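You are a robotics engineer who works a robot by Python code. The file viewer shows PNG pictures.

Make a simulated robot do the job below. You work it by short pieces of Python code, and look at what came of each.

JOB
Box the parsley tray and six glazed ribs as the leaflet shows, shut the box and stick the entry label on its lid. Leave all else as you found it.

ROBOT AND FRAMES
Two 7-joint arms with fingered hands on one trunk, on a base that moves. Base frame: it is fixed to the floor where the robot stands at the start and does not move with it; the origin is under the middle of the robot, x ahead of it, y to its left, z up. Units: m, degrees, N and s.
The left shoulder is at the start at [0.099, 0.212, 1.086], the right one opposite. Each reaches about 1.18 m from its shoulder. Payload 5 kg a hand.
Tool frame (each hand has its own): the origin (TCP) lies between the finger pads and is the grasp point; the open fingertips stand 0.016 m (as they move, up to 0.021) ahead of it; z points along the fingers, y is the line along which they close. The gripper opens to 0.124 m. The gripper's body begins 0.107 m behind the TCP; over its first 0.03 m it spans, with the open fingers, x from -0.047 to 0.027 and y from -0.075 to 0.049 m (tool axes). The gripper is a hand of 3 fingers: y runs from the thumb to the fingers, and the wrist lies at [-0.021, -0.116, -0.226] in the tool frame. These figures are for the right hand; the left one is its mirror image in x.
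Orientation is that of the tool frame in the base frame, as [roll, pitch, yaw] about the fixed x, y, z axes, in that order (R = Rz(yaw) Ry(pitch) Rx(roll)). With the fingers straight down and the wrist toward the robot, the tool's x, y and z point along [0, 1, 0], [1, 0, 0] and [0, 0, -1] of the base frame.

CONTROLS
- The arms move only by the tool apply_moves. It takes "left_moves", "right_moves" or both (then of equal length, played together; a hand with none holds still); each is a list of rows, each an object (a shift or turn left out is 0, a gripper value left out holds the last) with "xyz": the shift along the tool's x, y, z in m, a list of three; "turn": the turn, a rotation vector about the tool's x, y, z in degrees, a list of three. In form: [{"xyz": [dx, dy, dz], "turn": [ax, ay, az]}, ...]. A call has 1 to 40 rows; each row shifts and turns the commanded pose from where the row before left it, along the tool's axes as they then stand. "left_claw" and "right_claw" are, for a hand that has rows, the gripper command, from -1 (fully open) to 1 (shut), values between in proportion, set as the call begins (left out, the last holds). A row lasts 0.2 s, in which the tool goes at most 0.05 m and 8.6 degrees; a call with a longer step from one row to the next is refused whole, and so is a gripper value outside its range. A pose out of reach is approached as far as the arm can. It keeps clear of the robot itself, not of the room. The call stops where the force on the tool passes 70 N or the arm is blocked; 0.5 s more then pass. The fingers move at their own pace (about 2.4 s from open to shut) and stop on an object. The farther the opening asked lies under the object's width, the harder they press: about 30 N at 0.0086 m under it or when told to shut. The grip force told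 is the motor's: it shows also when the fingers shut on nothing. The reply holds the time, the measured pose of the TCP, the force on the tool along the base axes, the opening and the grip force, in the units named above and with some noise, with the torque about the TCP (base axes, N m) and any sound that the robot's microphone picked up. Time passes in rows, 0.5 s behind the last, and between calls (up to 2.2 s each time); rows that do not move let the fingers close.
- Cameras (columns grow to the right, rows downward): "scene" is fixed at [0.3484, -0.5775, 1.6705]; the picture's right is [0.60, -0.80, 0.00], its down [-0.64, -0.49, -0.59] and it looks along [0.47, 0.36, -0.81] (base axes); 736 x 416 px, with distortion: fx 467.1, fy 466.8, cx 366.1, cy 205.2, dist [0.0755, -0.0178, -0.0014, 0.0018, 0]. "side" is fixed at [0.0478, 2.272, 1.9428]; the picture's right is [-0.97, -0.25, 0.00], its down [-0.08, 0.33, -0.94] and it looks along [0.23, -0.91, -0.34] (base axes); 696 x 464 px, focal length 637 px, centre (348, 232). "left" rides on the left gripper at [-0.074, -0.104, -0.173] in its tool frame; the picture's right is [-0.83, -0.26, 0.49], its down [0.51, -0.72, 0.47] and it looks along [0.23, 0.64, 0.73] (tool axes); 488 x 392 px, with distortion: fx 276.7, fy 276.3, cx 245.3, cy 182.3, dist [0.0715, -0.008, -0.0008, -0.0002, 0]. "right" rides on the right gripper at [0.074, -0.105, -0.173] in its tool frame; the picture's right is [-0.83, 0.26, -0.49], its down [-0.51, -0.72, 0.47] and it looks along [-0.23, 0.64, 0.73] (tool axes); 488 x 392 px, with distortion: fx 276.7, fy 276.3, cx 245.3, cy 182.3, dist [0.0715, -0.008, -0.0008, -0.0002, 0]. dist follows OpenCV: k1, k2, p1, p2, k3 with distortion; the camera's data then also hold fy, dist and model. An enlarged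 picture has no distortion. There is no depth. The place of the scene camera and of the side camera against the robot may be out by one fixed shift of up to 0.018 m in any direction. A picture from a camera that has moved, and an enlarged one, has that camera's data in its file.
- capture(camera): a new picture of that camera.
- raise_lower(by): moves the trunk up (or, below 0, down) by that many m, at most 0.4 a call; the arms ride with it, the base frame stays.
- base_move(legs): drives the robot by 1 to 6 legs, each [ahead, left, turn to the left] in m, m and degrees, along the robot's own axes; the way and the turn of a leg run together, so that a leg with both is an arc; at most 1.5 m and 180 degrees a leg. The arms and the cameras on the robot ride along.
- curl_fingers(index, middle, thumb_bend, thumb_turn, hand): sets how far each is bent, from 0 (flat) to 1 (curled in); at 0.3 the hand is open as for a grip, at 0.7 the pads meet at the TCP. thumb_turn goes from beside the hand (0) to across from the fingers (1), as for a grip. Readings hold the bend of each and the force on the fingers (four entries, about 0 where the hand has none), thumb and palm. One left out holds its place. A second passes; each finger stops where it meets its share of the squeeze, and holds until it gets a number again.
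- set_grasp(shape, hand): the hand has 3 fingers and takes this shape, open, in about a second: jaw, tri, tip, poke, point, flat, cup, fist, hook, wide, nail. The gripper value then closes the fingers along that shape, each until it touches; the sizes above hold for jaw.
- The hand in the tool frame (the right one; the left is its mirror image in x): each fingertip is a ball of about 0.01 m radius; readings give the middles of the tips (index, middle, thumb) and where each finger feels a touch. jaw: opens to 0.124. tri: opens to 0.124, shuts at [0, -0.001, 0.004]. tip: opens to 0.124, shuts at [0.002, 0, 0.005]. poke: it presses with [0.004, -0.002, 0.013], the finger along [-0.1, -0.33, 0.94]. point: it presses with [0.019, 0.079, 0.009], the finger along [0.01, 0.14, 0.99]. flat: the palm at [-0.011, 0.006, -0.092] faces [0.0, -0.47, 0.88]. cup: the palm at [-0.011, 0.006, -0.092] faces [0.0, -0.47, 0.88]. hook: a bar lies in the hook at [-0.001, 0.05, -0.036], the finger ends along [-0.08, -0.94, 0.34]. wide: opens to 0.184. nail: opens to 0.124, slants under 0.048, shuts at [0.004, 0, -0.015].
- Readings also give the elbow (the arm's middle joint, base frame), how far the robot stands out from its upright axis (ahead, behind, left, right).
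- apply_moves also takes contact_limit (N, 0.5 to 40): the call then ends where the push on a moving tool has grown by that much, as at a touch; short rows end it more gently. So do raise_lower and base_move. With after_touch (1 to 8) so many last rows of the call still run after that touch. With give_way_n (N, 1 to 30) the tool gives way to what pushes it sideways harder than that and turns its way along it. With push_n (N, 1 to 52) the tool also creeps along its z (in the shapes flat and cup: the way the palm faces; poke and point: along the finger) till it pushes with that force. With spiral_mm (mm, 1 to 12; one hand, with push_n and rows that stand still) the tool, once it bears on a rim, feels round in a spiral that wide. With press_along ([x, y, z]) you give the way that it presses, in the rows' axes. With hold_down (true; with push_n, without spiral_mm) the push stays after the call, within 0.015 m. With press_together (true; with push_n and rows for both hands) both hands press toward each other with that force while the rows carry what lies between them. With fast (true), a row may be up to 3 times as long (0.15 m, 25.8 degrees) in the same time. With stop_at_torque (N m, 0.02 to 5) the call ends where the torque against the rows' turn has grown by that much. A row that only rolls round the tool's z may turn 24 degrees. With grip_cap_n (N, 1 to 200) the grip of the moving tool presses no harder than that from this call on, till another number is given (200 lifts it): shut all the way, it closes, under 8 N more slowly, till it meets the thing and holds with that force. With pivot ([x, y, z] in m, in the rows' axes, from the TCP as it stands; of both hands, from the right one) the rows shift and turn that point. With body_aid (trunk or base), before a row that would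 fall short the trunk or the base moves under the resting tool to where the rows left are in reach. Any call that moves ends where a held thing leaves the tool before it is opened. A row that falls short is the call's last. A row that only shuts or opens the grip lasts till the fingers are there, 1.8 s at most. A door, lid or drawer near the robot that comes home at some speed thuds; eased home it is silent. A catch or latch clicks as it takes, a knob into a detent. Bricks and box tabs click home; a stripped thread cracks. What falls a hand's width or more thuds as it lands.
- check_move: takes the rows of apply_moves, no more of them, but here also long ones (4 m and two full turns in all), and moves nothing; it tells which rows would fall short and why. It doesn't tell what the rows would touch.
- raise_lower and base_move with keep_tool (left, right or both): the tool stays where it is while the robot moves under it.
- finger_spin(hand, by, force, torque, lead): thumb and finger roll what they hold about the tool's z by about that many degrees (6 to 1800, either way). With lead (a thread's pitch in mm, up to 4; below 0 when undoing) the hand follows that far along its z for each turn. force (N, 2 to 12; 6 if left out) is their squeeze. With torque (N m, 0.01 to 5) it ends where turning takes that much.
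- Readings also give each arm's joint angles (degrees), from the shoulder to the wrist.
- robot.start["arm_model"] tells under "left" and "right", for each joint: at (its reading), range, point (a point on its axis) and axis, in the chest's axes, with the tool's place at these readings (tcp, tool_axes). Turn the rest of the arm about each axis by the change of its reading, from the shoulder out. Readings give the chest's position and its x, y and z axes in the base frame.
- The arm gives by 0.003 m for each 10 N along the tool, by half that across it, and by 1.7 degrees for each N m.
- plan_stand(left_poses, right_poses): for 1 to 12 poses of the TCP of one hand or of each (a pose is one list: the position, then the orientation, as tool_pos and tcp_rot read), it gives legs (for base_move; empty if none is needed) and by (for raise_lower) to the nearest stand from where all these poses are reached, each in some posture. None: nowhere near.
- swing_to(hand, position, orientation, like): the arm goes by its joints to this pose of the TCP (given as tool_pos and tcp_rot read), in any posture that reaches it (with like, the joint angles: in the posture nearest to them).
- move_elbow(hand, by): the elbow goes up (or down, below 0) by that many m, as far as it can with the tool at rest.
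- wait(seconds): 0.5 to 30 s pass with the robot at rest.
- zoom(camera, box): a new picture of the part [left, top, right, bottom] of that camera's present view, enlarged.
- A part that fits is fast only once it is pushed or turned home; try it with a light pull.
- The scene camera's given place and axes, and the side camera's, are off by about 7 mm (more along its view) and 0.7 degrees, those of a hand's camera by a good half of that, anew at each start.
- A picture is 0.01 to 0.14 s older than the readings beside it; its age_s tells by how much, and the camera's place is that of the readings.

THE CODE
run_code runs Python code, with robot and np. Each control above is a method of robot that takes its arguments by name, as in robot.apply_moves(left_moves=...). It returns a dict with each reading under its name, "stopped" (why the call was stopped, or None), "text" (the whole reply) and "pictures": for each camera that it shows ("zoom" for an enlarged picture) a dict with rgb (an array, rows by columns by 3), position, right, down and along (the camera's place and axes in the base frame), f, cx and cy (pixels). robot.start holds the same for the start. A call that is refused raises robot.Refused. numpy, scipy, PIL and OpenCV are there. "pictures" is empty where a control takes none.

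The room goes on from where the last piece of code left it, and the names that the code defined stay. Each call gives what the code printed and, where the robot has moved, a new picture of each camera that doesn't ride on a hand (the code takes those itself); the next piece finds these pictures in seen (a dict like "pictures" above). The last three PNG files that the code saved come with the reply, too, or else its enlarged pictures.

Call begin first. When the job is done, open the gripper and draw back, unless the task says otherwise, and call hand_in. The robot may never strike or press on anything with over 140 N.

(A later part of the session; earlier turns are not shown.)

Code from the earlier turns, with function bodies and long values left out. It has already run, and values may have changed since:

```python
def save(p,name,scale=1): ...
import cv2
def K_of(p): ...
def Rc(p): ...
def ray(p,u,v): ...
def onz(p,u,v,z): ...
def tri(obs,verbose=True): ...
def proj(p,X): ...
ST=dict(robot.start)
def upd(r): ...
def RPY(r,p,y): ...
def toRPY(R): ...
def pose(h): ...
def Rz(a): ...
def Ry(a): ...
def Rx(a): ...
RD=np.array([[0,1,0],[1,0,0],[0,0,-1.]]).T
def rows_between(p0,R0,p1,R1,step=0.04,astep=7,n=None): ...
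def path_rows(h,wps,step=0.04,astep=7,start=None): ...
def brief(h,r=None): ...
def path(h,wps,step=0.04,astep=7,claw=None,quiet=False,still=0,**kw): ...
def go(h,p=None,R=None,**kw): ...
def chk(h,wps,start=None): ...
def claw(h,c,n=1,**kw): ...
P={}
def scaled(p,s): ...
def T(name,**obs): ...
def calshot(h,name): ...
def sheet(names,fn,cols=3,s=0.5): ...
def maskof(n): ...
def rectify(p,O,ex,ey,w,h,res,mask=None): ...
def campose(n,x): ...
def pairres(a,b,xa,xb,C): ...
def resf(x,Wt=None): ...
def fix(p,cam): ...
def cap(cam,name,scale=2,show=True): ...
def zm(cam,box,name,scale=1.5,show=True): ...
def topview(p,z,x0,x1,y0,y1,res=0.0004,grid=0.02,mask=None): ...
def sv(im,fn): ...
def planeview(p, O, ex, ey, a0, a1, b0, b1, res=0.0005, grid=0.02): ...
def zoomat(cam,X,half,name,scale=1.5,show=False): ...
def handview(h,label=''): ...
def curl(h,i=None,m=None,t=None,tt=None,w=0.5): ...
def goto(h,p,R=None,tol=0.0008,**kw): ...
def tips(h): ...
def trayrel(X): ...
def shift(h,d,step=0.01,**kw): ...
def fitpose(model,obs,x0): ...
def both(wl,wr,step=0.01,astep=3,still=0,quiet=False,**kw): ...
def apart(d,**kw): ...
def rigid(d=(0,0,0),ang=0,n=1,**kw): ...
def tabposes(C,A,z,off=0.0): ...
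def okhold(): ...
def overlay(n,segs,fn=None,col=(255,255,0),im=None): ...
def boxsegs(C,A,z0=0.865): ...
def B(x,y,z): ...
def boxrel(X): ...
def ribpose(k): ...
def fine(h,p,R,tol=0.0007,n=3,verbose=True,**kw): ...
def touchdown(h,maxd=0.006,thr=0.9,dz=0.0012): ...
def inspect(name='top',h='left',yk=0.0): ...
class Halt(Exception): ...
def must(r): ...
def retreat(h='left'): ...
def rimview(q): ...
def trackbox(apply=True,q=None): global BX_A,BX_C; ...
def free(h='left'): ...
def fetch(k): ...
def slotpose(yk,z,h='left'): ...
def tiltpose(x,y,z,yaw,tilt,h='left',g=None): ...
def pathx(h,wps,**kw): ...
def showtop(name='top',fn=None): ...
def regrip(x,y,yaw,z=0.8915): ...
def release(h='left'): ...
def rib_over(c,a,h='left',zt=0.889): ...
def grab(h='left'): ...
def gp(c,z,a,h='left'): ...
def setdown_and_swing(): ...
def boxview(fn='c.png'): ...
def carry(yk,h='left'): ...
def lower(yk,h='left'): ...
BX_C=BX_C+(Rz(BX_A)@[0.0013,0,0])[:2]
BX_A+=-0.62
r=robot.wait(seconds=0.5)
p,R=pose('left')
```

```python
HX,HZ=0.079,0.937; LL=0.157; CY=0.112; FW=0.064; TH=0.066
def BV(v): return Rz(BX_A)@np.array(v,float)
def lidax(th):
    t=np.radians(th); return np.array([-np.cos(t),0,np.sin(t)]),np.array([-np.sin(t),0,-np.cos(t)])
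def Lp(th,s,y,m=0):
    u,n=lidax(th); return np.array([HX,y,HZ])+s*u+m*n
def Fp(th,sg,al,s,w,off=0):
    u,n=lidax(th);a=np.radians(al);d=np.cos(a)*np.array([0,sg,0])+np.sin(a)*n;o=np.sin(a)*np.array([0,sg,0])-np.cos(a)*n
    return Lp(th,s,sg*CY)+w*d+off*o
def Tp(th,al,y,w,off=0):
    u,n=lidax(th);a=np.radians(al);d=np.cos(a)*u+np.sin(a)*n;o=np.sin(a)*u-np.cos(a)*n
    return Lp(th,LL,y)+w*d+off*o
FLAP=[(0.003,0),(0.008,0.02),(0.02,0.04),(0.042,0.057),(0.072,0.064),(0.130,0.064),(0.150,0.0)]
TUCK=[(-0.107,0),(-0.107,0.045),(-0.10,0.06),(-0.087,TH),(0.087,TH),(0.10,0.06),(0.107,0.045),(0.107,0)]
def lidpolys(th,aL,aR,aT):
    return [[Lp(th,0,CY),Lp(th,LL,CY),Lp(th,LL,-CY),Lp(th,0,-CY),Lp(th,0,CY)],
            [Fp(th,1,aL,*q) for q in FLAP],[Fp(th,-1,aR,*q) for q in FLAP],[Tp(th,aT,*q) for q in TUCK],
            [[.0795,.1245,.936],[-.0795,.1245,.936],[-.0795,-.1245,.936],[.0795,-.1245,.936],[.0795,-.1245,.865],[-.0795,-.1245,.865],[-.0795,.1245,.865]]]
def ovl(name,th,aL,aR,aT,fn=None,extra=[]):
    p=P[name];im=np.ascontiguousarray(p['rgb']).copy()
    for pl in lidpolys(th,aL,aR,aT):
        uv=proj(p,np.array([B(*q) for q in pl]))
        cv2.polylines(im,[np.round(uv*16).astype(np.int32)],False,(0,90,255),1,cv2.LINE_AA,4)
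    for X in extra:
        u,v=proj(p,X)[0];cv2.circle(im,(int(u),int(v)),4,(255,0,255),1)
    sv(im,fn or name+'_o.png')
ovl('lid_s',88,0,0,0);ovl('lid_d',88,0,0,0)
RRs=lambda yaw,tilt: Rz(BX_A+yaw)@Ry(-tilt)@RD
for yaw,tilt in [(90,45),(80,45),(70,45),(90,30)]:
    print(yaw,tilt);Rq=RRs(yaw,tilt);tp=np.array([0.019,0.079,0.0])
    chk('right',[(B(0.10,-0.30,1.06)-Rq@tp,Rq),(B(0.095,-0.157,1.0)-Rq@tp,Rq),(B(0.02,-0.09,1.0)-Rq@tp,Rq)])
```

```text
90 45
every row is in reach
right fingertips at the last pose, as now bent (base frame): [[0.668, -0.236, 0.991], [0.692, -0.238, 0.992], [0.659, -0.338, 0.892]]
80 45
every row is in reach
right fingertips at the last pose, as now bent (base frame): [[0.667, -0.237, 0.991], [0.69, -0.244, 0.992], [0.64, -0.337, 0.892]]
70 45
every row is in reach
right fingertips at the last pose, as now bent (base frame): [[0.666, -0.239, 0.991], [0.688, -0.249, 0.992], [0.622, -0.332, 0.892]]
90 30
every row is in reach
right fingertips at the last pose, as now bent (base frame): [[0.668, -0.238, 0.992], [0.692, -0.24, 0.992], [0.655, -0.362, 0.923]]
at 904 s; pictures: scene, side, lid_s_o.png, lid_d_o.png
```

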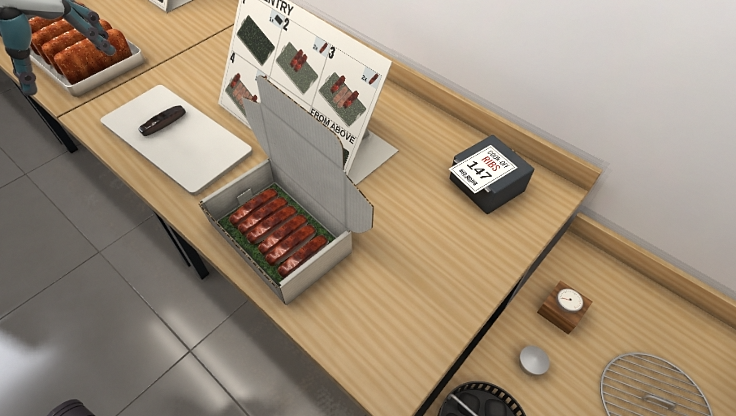

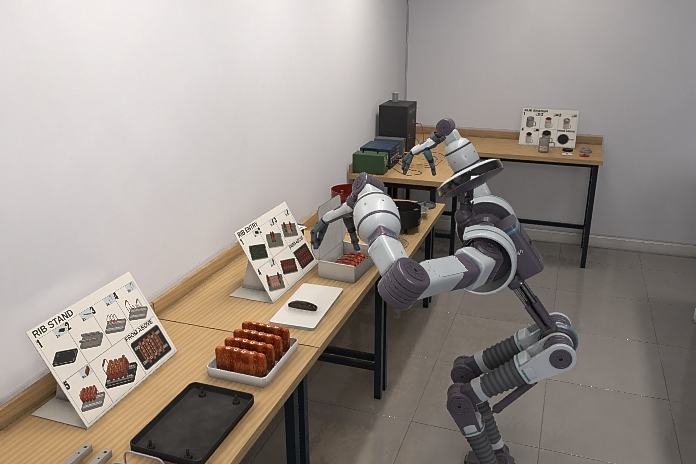

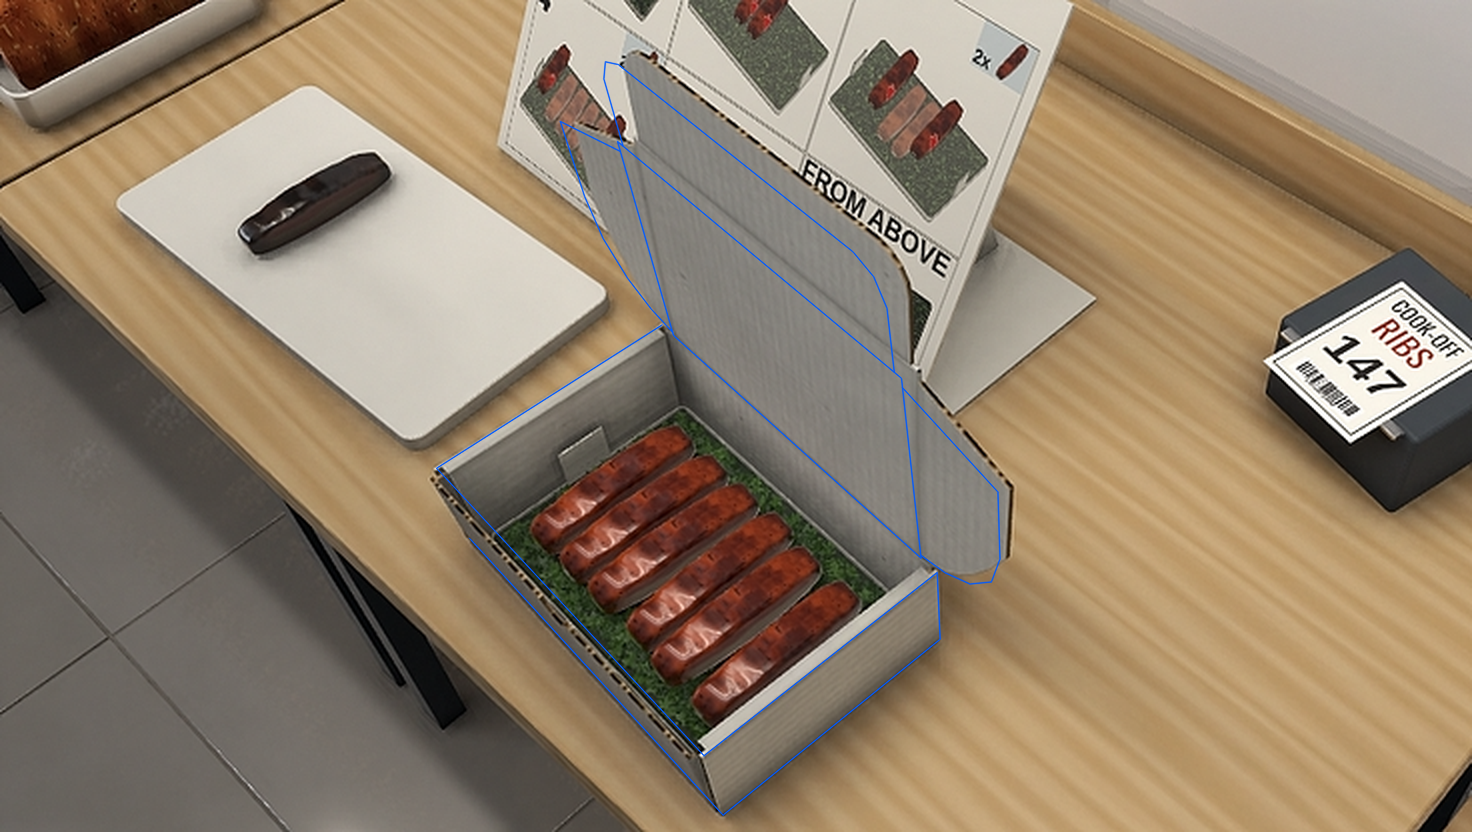

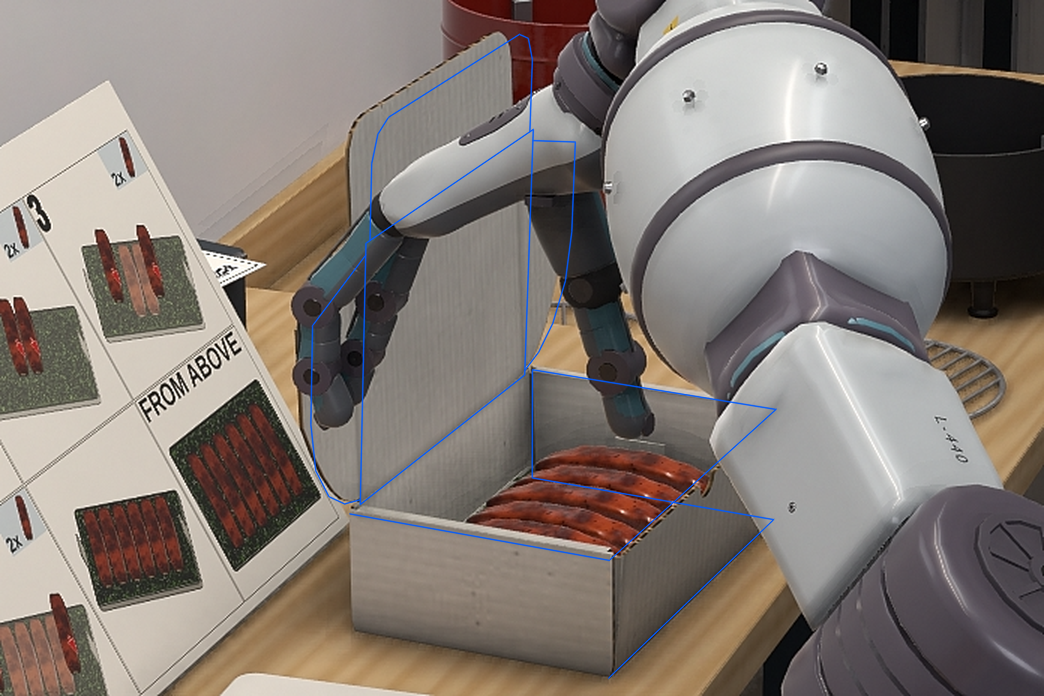

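```python
cap('scene','s1',2,False);cap('side','d1',2,False)
zm('side',[340,160,480,253],'d2',1.5)
zm('scene',[420,250,714,416],'s2',1.5)
r=upd(robot.set_grasp(shape='point',hand='right'));print(ST['right_fingertips'],ST['right_bend'])
```

```text
[[0.0188, 0.0769, -0.0003], [-0.0141, -0.0088, -0.0655], [0.0247, 0.0414, -0.0326]] [0.28, 0.98, 0.97, 0.62]
at 909 s; pictures: scene, side, d2.png, s2.png
```

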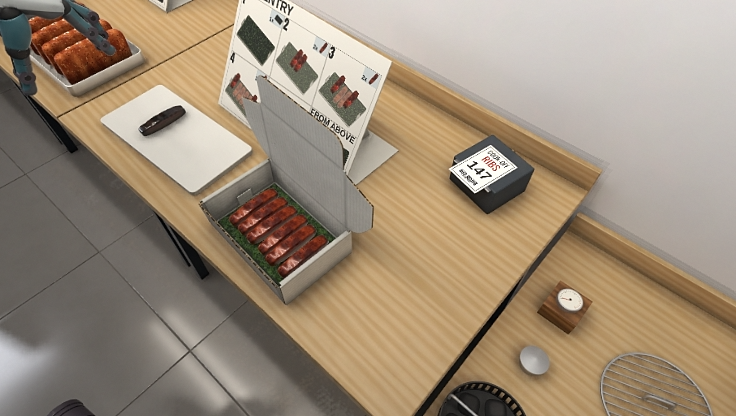

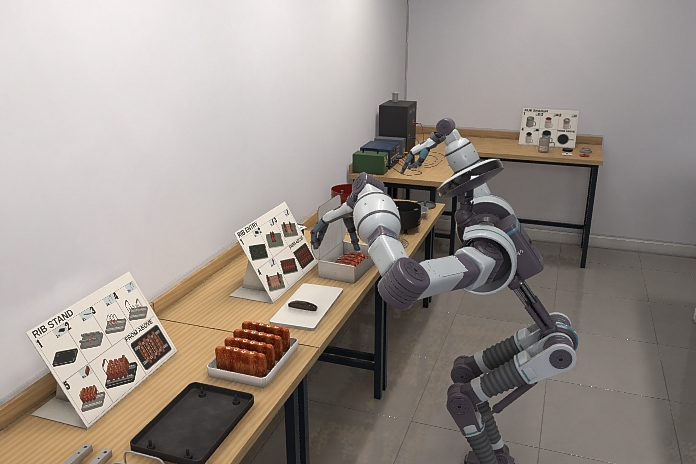

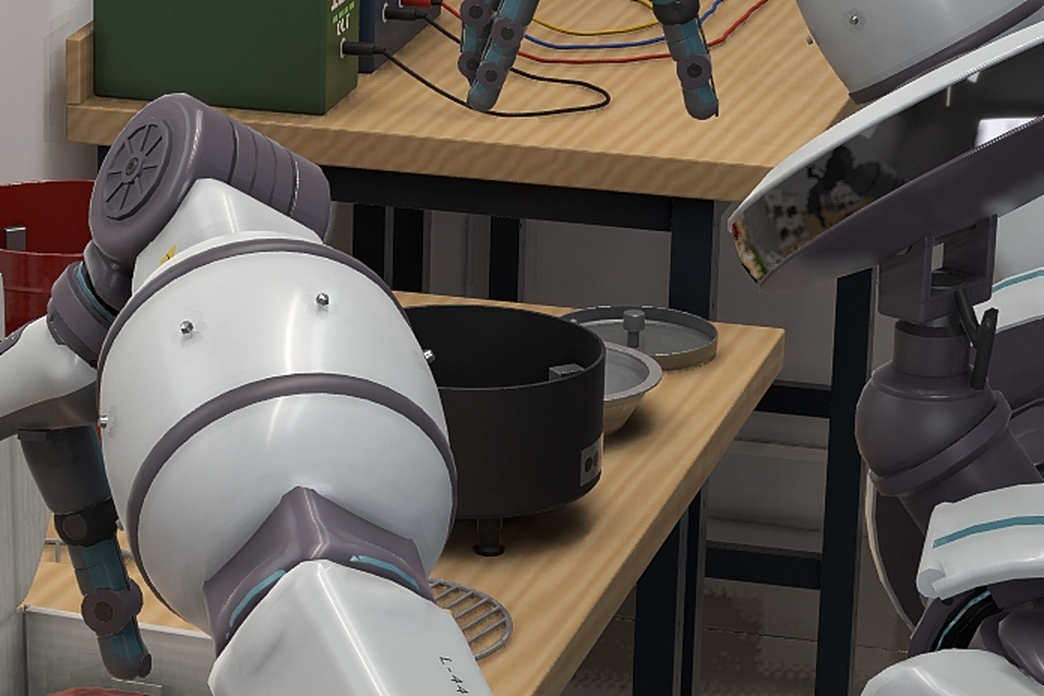

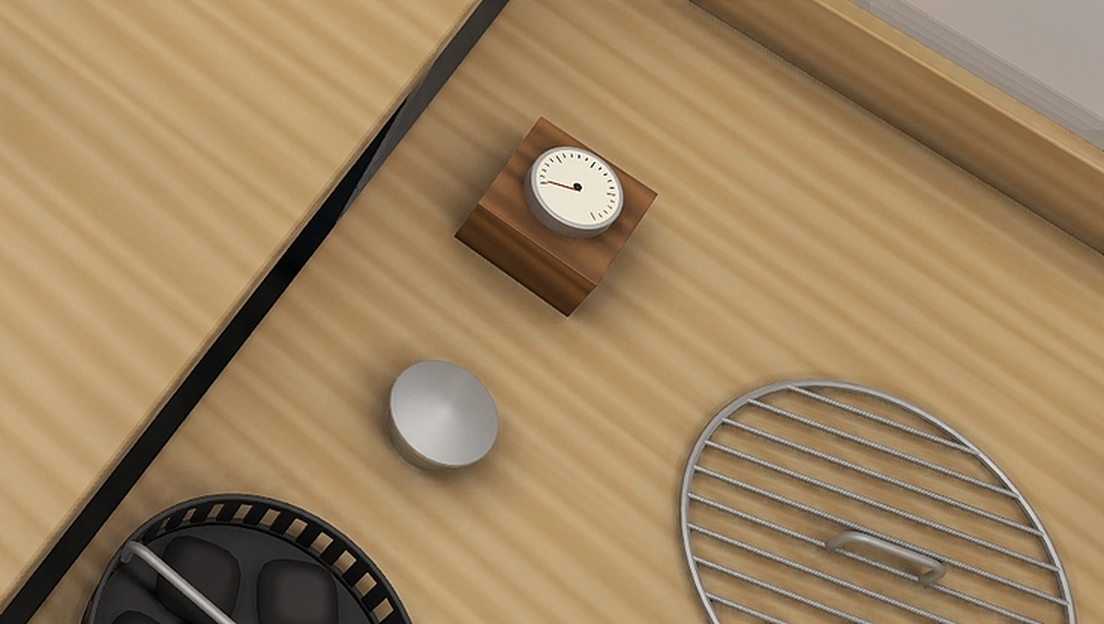

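```python
tpR=np.array([0.0188,0.0769,-0.0003]);RqR=RRs(88,45)
def tipgo(h,X,Rq,tp,**kw): return go(h,np.array(X)-Rq@tp,Rq,**kw)
must(path('right',[(np.array([0.60,-0.60,1.14]),Rz(40)@Ry(-20)@RD),(B(0.10,-0.28,1.06)-RqR@tpR,RqR),(B(0.102,-0.22,1.0)-RqR@tpR,RqR)]))
must(tipgo('right',B(0.102,-0.159,1.0),RqR,tpR,step=0.01,contact_limit=4))
print(tips('right'),ST['right_joint angles'],ST['right_elbow'])
zm('scene',[200,60,450,310],'a',2);cap('right','b',2)
```

```text
right t=913.4 pos=[ 0.7221 -0.4269  0.9463] rot=[134.9   0.1 168.3] F=[-0.6, 0.1, 0.2] T=[0.0, -0.03, 0.01] w=0.1191 g=0.1 ff=[0.1, 0.0, 0.0, 0.0, 0.1, 0.1]
  >> right joints allow a turn about the tool's z of: [240.0, -100.0]
right t=916.3 pos=[ 0.7366 -0.3703  0.9453] rot=[134.9   0.1 168.3] F=[0.2, 0.3, -0.5] T=[-0.02, 0.02, -0.02] w=0.1191 g=0.0 ff=[0.1, 0.0, 0.0, 0.1, 0.0, 0.0]
  >> right joints allow a turn about the tool's z of: [230.0, -110.0]
[[ 0.7286 -0.3119  1.001 ]
 [ 0.7391 -0.4279  0.9885]
 [ 0.7142 -0.3618  0.9941]] [70.6, 52.1, -8.3, 84.2, 130.4, -82.2, -64.1] [0.2989, -0.583, 0.861]
at 916 s; pictures: scene, side, a.png, b.png
```

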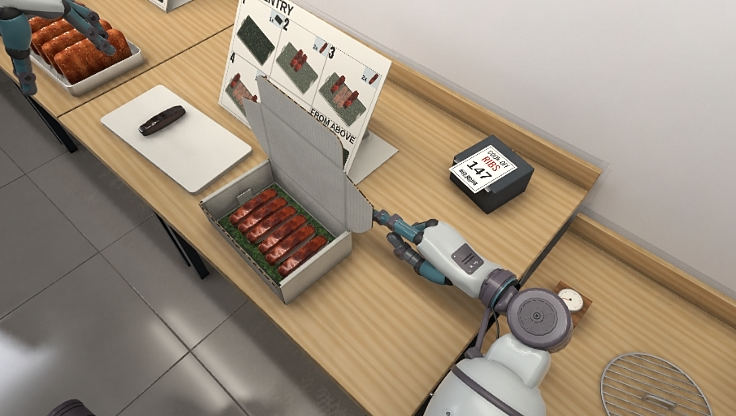

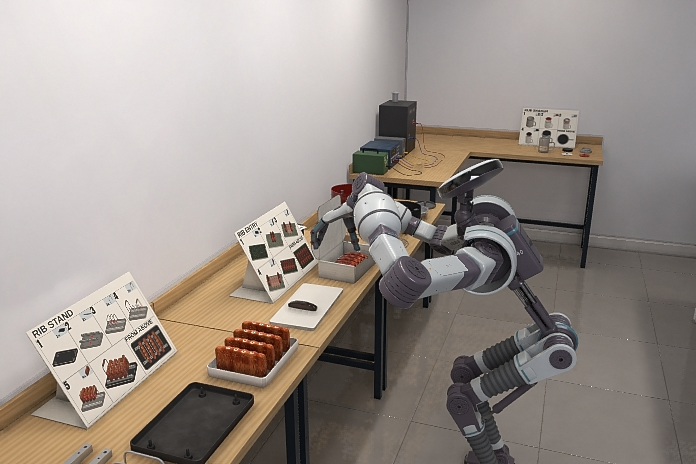

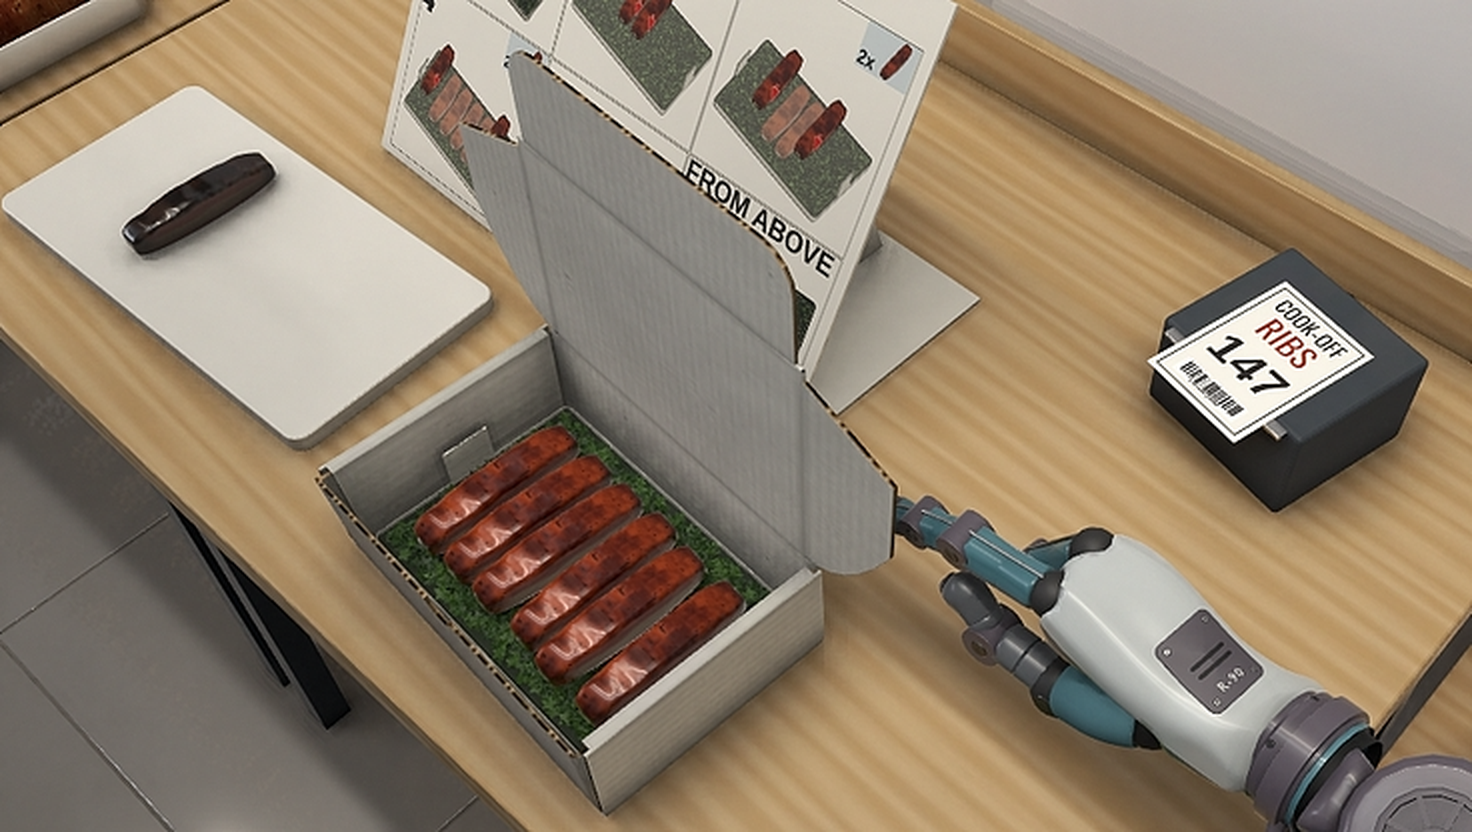

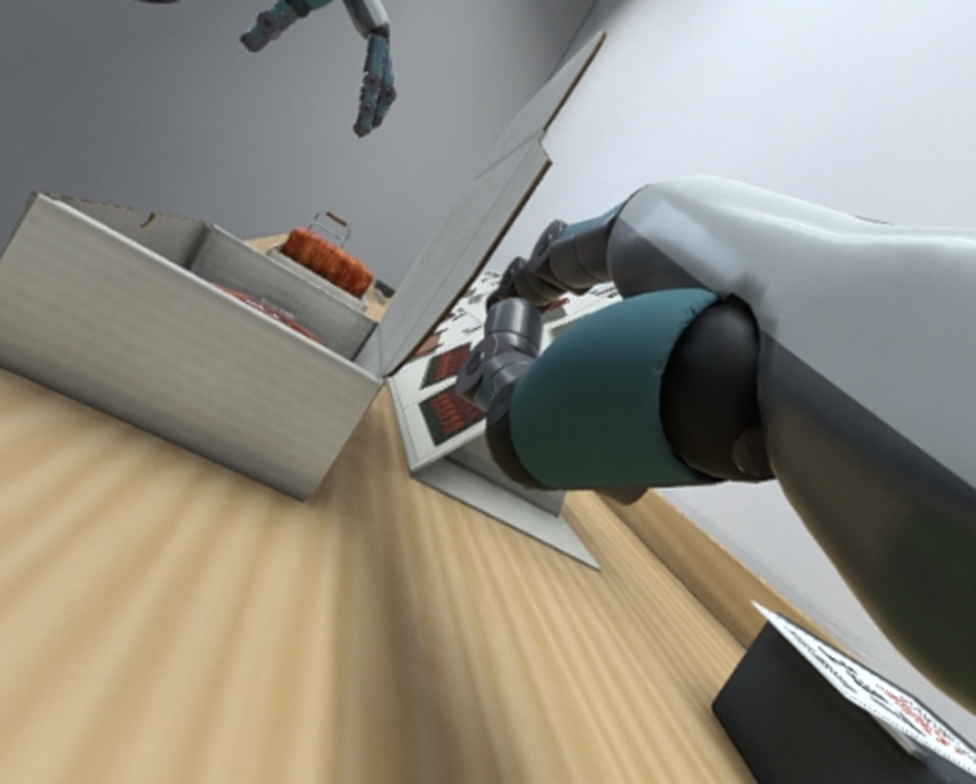

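```python
r=upd(robot.move_elbow(hand='right',by=0.18));print(r['stopped'],ST['right_elbow'],ST['right_joint angles'])
def arc(h,Rq,tp,th,sg,a0,a1,s=0.063,w=0.045,da=6,**kw):
    n=max(1,int(np.ceil(abs(a1-a0)/da)))
    wps=[(B(*Fp(th,sg,a,s,w,0.0115))-Rq@tp,Rq) for a in np.linspace(a0,a1,n+1)]
    return path(h,wps,step=0.006,**kw)
must(arc('right',RqR,tpR,91,-1,0,45,contact_limit=5,still=3));print(ST.get('right_mean force'))
zm('scene',[200,60,450,310],'a',2,False);ovl('a',91,0,45,0)
```

```text
None [0.2683, -0.6567, 1.0151] [99.0, 71.6, -61.4, 84.3, 162.2, -68.2, -85.1]
right t=921.6 pos=[ 0.694  -0.3518  0.946 ] rot=[135.    0.  168.2] F=[-0.3, -0.3, 0.3] T=[-0.01, 0.07, -0.04] w=0.0002 g=0.1 ff=[0.7, 0.0, 0.1, 0.0, 0.1, 0.1]
  >> right joints allow a turn about the tool's z of: [60.0, -120.0]
[0.57, -0.73, -0.08]
at 922 s; pictures: scene, side, a_o.png
```

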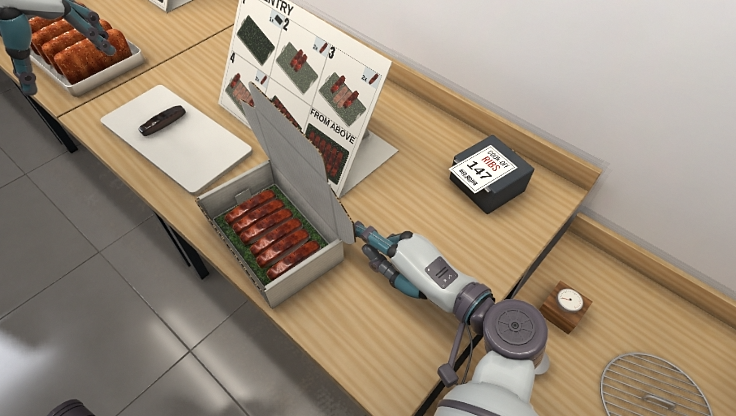

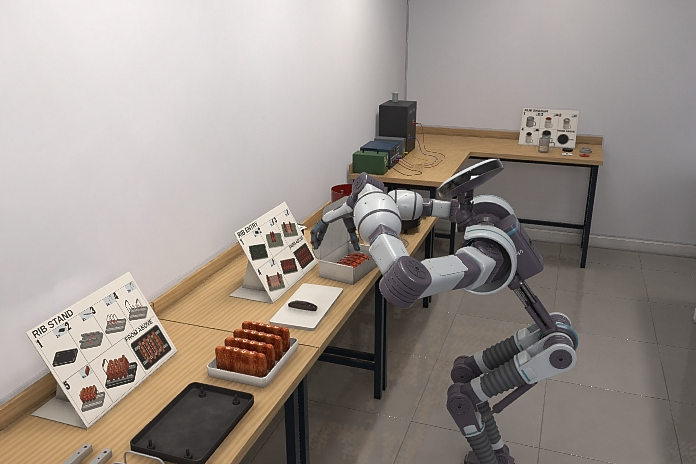

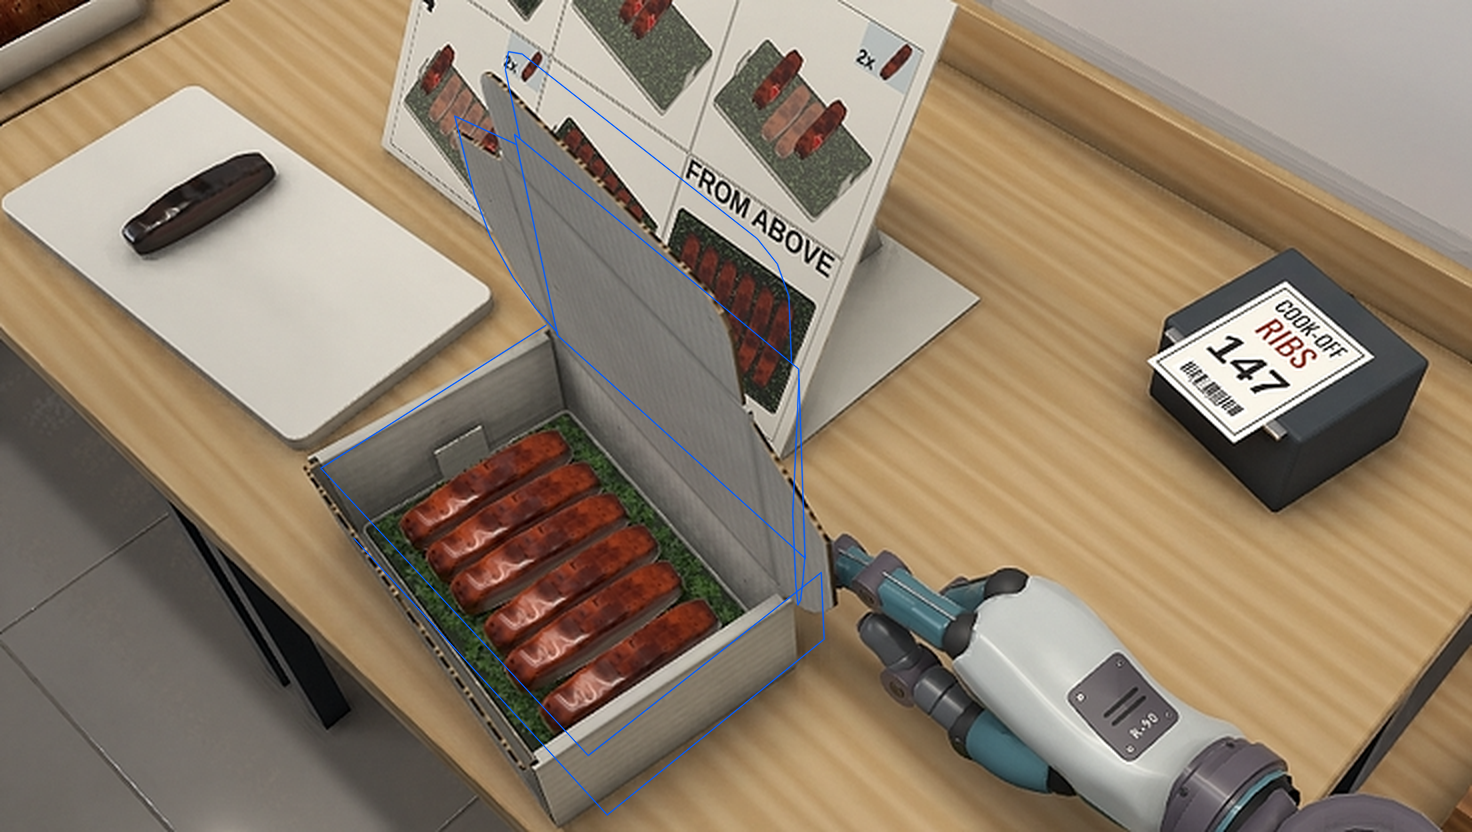

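```python
P['held']=P['a']
must(shift('right',BV([0.03,-0.03,0]),step=0.006))
must(shift('right',BV([0.0,-0.08,0.04]),step=0.03))
zm('scene',[200,60,450,310],'a',2)
```

```text
right t=923.6 pos=[ 0.7168 -0.3886  0.9465] rot=[135.    0.1 168.3] F=[-0.8, 0.4, 0.1] T=[-0.04, -0.01, 0.0] w=0.0002 g=0.1 ff=[0.1, 0.0, 0.0, 0.1, 0.1, 0.0]
  >> right joints allow a turn about the tool's z of: [230.0, -110.0]
right t=924.7 pos=[ 0.705  -0.4664  0.9886] rot=[134.9   0.2 168.2] F=[0.7, 0.0, -0.4] T=[0.01, -0.01, 0.02] w=0.0002 g=0.1 ff=[0.1, 0.0, 0.0, 0.0, 0.1, 0.1]
  >> right joints allow a turn about the tool's z of: [260.0, -50.0]
at 925 s; pictures: scene, side, a.png
```

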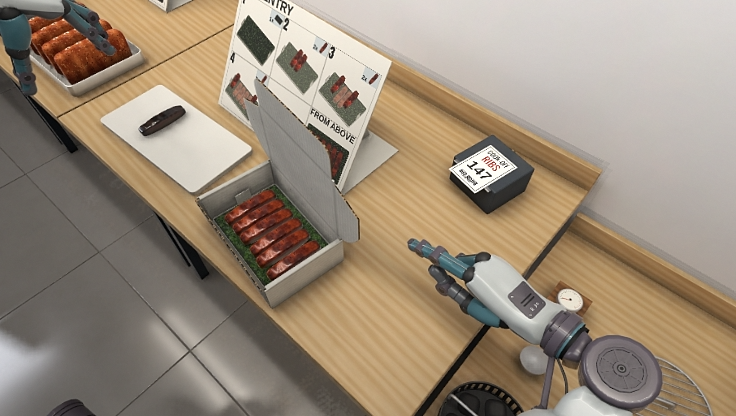

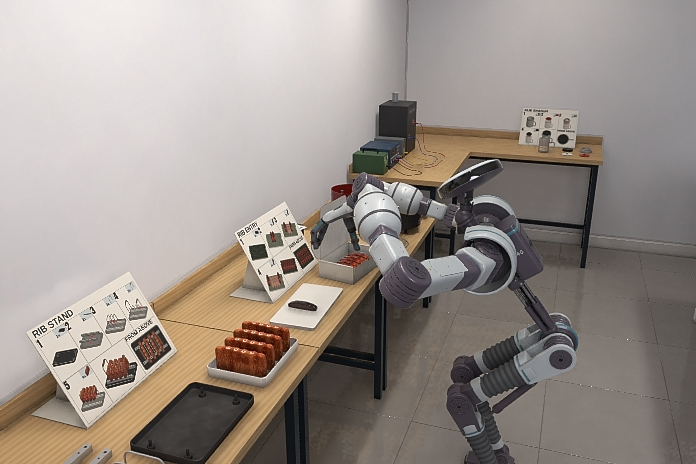

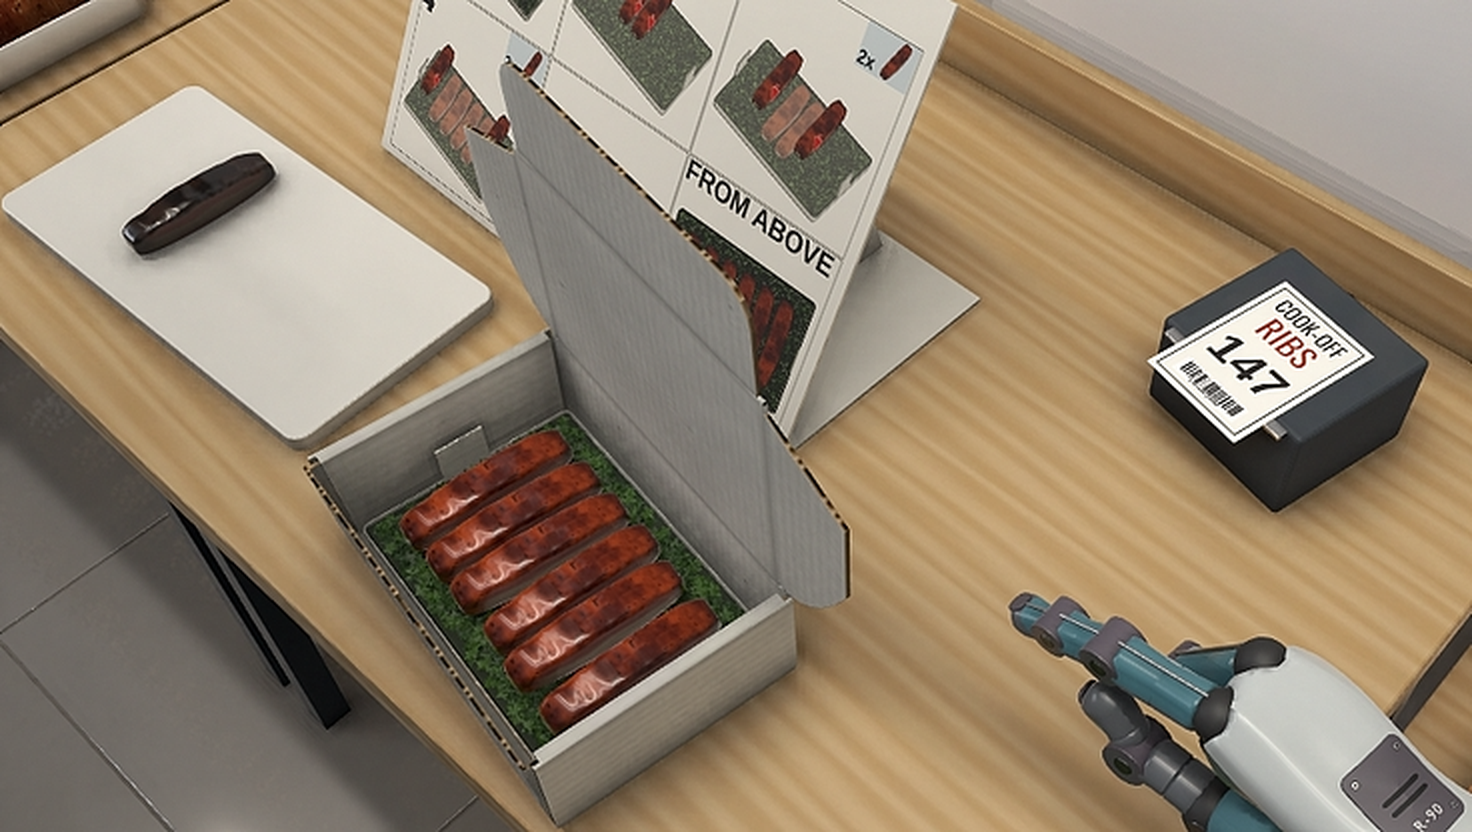

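```python
from scipy.optimize import least_squares
CY=0.1135
def lidpts(th,aL,aR,aT):
    return dict(FL=[-.0785,.1245,.936],FR=[-.0785,-.1245,.936],BL=[.0795,.1245,.936],BR=[.0795,-.1245,.936],bFR=[-.0795,-.1245,.865],bBR=[.0795,-.1245,.865],bFL=[-.0795,.1245,.865],bBL=[.0795,.1245,.865],
      cL=Lp(th,LL,0.108),cR=Lp(th,LL,-0.108),fL=Fp(th,1,aL,0.130,FW),fR=Fp(th,-1,aR,0.130,FW),gL=Fp(th,1,aL,0.072,FW),gR=Fp(th,-1,aR,0.072,FW),
      tL=Tp(th,aT,0.087,TH),tR=Tp(th,aT,-0.087,TH))
def fitlid(obs,x0,fixbox=False,setbox=True):
    global BX_C,BX_A
    def res(x):
        c=np.r_[x[0],x[1],0];Rm=Rz(x[2]);pts=lidpts(*x[3:]);e=[]
        for nm,o in obs.items():
            for k,uv in o.items(): e+=list(proj(P[nm],c+Rm@np.array(pts[k],float))[0]-uv)
        e+=list((np.array(x[3:])-x0)*0.01)
        w=1e5 if fixbox else 1
        e+=[(x[0]-BX_C[0])*w,(x[1]-BX_C[1])*w,(x[2]-BX_A)*w*0.002]
        return e
    s=least_squares(res,np.r_[BX_C,BX_A,x0],x_scale=[.01,.01,1,1,1,1,1]);print('box',s.x[:3].round(4),'th,aL,aR,aT',s.x[3:].round(1),'res',s.fun[:-7].round(0))
    if setbox: BX_C=s.x[:2].copy();BX_A=s.x[2]
    return s.x[3:]
bc,ba=BX_C.copy(),BX_A
fitlid({'lid_s':dict(FL=(440,466),BL=(665,326),BR=(938,571),FR=(703,754),bFR=(722,812),bBR=(940,637),cL=(636,143),cR=(914,366),fL=(578,124),fR=(1012,488),gR=(1008,555))},[91,0,0,0],setbox=False)
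fitlid({'held':dict(FL=(314,457),BL=(549,331),BR=(793,598),FR=(537,766),bFR=(558,827),bBR=(796,666),cL=(502,157),cR=(744,406),fL=(459,137),fR=(830,540),gR=(833,605))},[91,0,0,0])
x=fitlid({'a':dict(FL=(314,457),BL=(549,331),BR=(793,598),FR=(537,766),bFR=(558,827),bBR=(796,666),cL=(514,151),cR=(758,398),fL=(468,130),fR=(847,528),gR=(848,596))},[91,0,0,0])
ovl('a',*x)
```

```text
box [ 0.6541 -0.1382 -9.9588] th,aL,aR,aT [90.8 -0.5 -0.4  0. ] res [  0.   0.  -0.  -1.   1.   3.   3.   1.   1.   3.   1.   3.   1.  -5.  -4.  -0.  -5. -10.   0.  -1.   1.   3.]
box [  0.6424  -0.1321 -15.0797] th,aL,aR,aT [86.9 -0.3  4.7  0. ] res [ -1.  -0.   1.  -2.  -0.   4.   2.   3.   2.   1.   2.   2.   1.  -4.  -1.   0.  -8. -15.  -1.   2.   3.   1.]
box [  0.6424  -0.132  -15.031 ] th,aL,aR,aT [89.6 -1.1  0.7  0. ] res [ -1.  -0.   1.  -2.  -0.   4.   2.   3.   2.   1.   2.   2.   1.  -4.  -2.   0.  -6. -13.   1.   2.   1.   1.]
at 925 s; pictures: a_o.png
```

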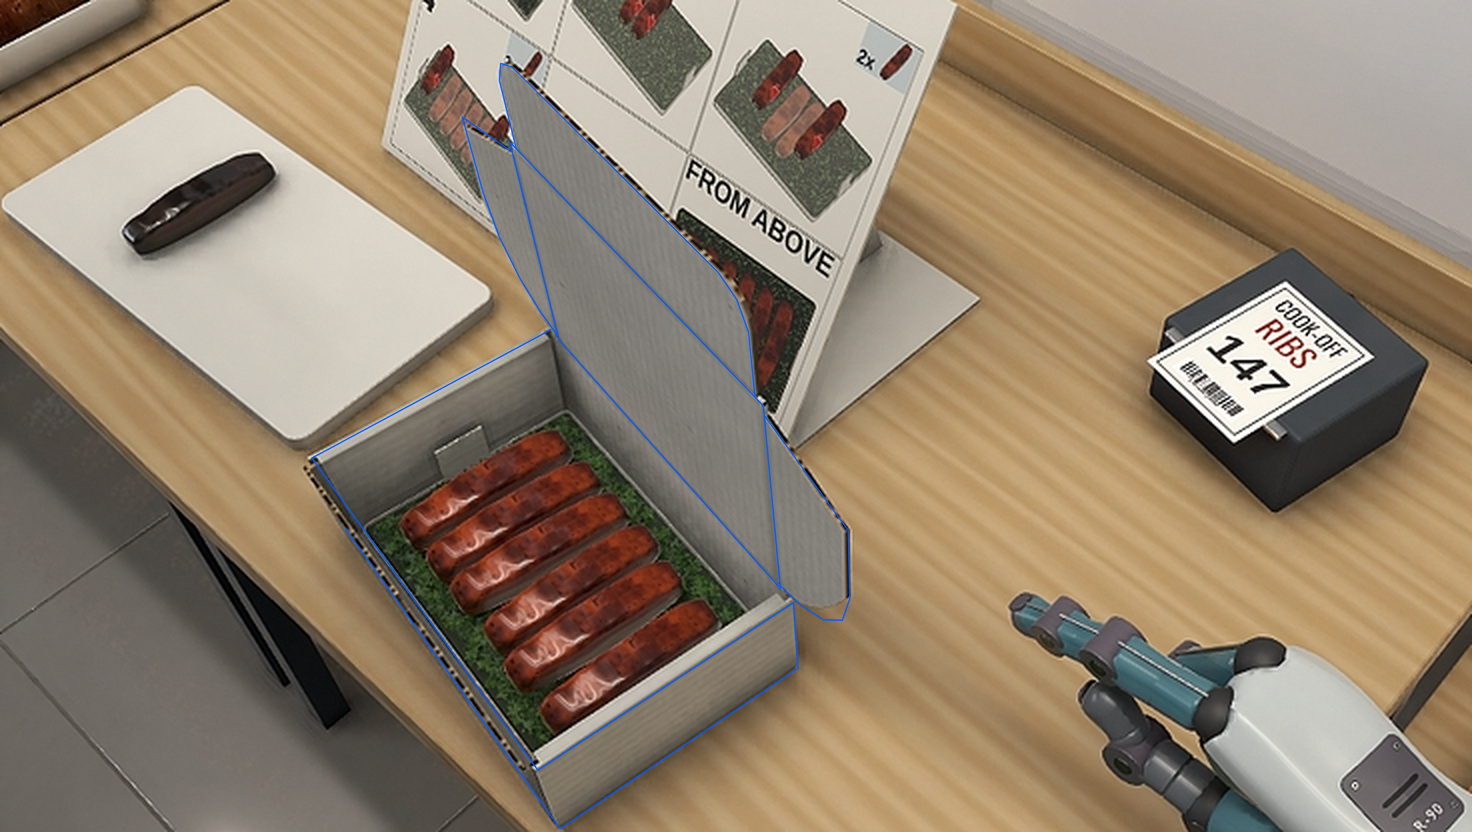

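```python
q=zoomat('scene',B(0.079,-0.125,1.0),0.075,'z1',1.5,True)
u,n=lidax(90)
sv(planeview(q,B(0.078,0,HZ),BV([0,-1,0]),[0,0,-1],0.09,0.19,-0.16,0.02,res=0.0002,grid=0.01),'pv.png')
q=zoomat('scene',B(0.079,-0.117,0.94),0.035,'z2',1.5,True)
```

```text
at 925 s; pictures: z1.png, pv.png, z2.png
```

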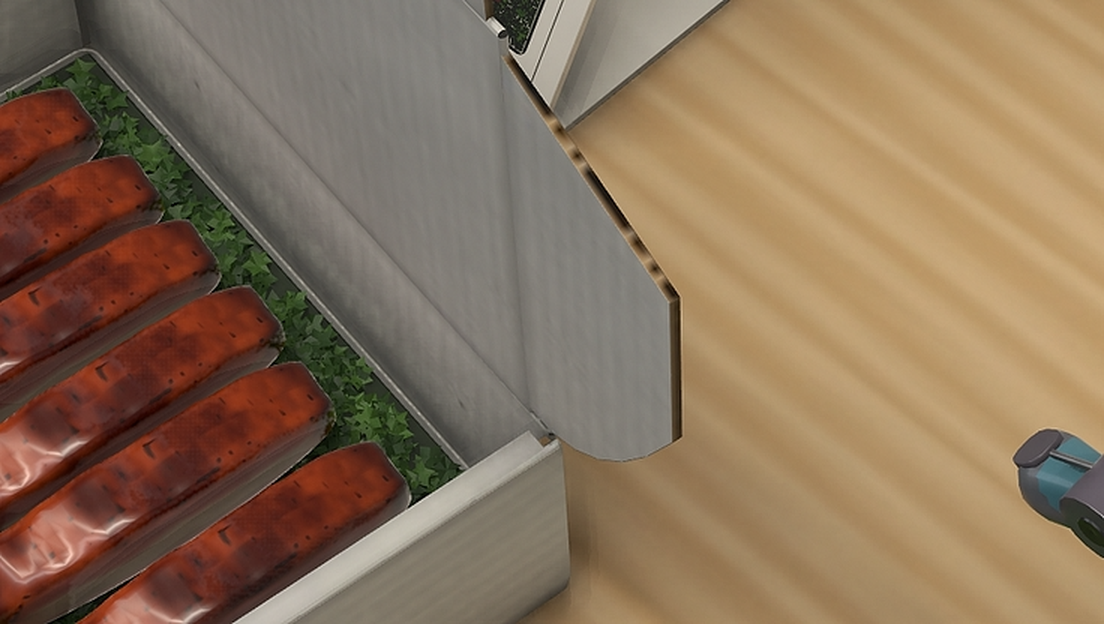

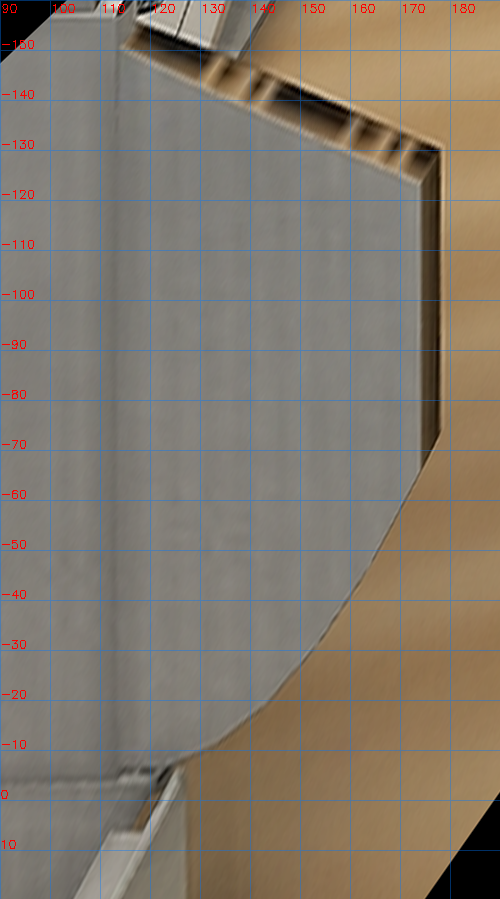

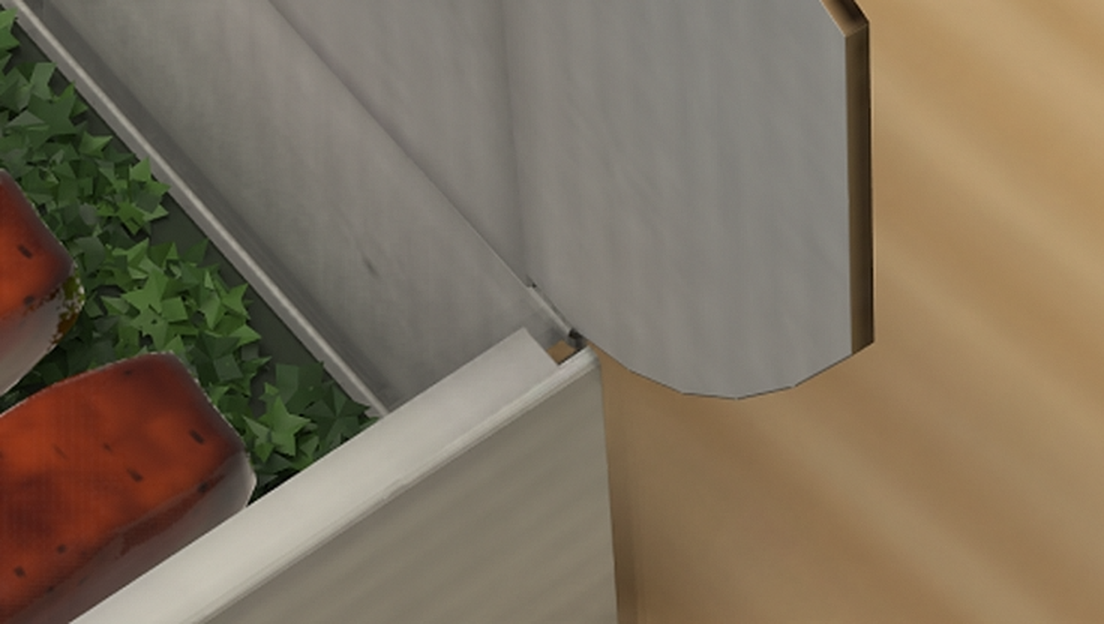

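```python
FLAP=[(0.003,0),(0.0035,0.01),(0.007,0.02),(0.015,0.03),(0.025,0.039),(0.043,0.051),(0.066,0.062),(0.125,0.062),(0.150,0.0)];FW=0.062;CY=0.113
def lidpts(th,aL,aR,aT):
    return dict(FL=[-.0785,.1245,.936],FR=[-.0785,-.1245,.936],BL=[.0795,.1245,.936],BR=[.0795,-.1245,.937],bFR=[-.0795,-.1245,.865],bBR=[.0795,-.1245,.865],bFL=[-.0795,.1245,.865],bBL=[.0795,.1245,.865],
      cL=Lp(th,LL-0.002,0.108),cR=Lp(th,LL-0.002,-0.108),fL=Fp(th,1,aL,0.125,FW),fR=Fp(th,-1,aR,0.125,FW),gL=Fp(th,1,aL,0.067,FW),gR=Fp(th,-1,aR,0.067,FW),
      tL=Tp(th,aT,0.087,TH),tR=Tp(th,aT,-0.087,TH))
r=upd(robot.set_grasp(shape='poke',hand='left'));upd(robot.wait(seconds=0.5));print(ST['left_fingertips'],ST['left_bend'])
def RB(yaw,tilt,lean=0): return Rz(BX_A)@Ry(-lean)@Rz(yaw)@Ry(-tilt)@RD
tpL=np.array(ST['left_fingertips'][0]);RqL=RB(-80,19,20)
wp=[(np.array([0.60,0.12,1.10]),Rz(-40)@RD),(B(-0.08,0.05,1.04)-RqL@tpL,RqL),(B(-0.11,-0.06,0.98)-RqL@tpL,RqL),(B(-0.105,-0.075,0.888)-RqL@tpL,RqL),(B(-0.06,-0.075,0.888)-RqL@tpL,RqL)]
chk('left',wp)
```

```text
[[-0.0046, 0.002, 0.0044], [0.0132, -0.0037, -0.0563], [-0.0081, -0.0035, -0.0492]] [0.7, 0.93, 1.0, 1.0]
every row is in reach
left fingertips at the last pose, as now bent (base frame): [[0.566, -0.188, 0.887], [0.567, -0.159, 0.944], [0.549, -0.161, 0.93]]
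at 927 s; pictures: scene, side
```

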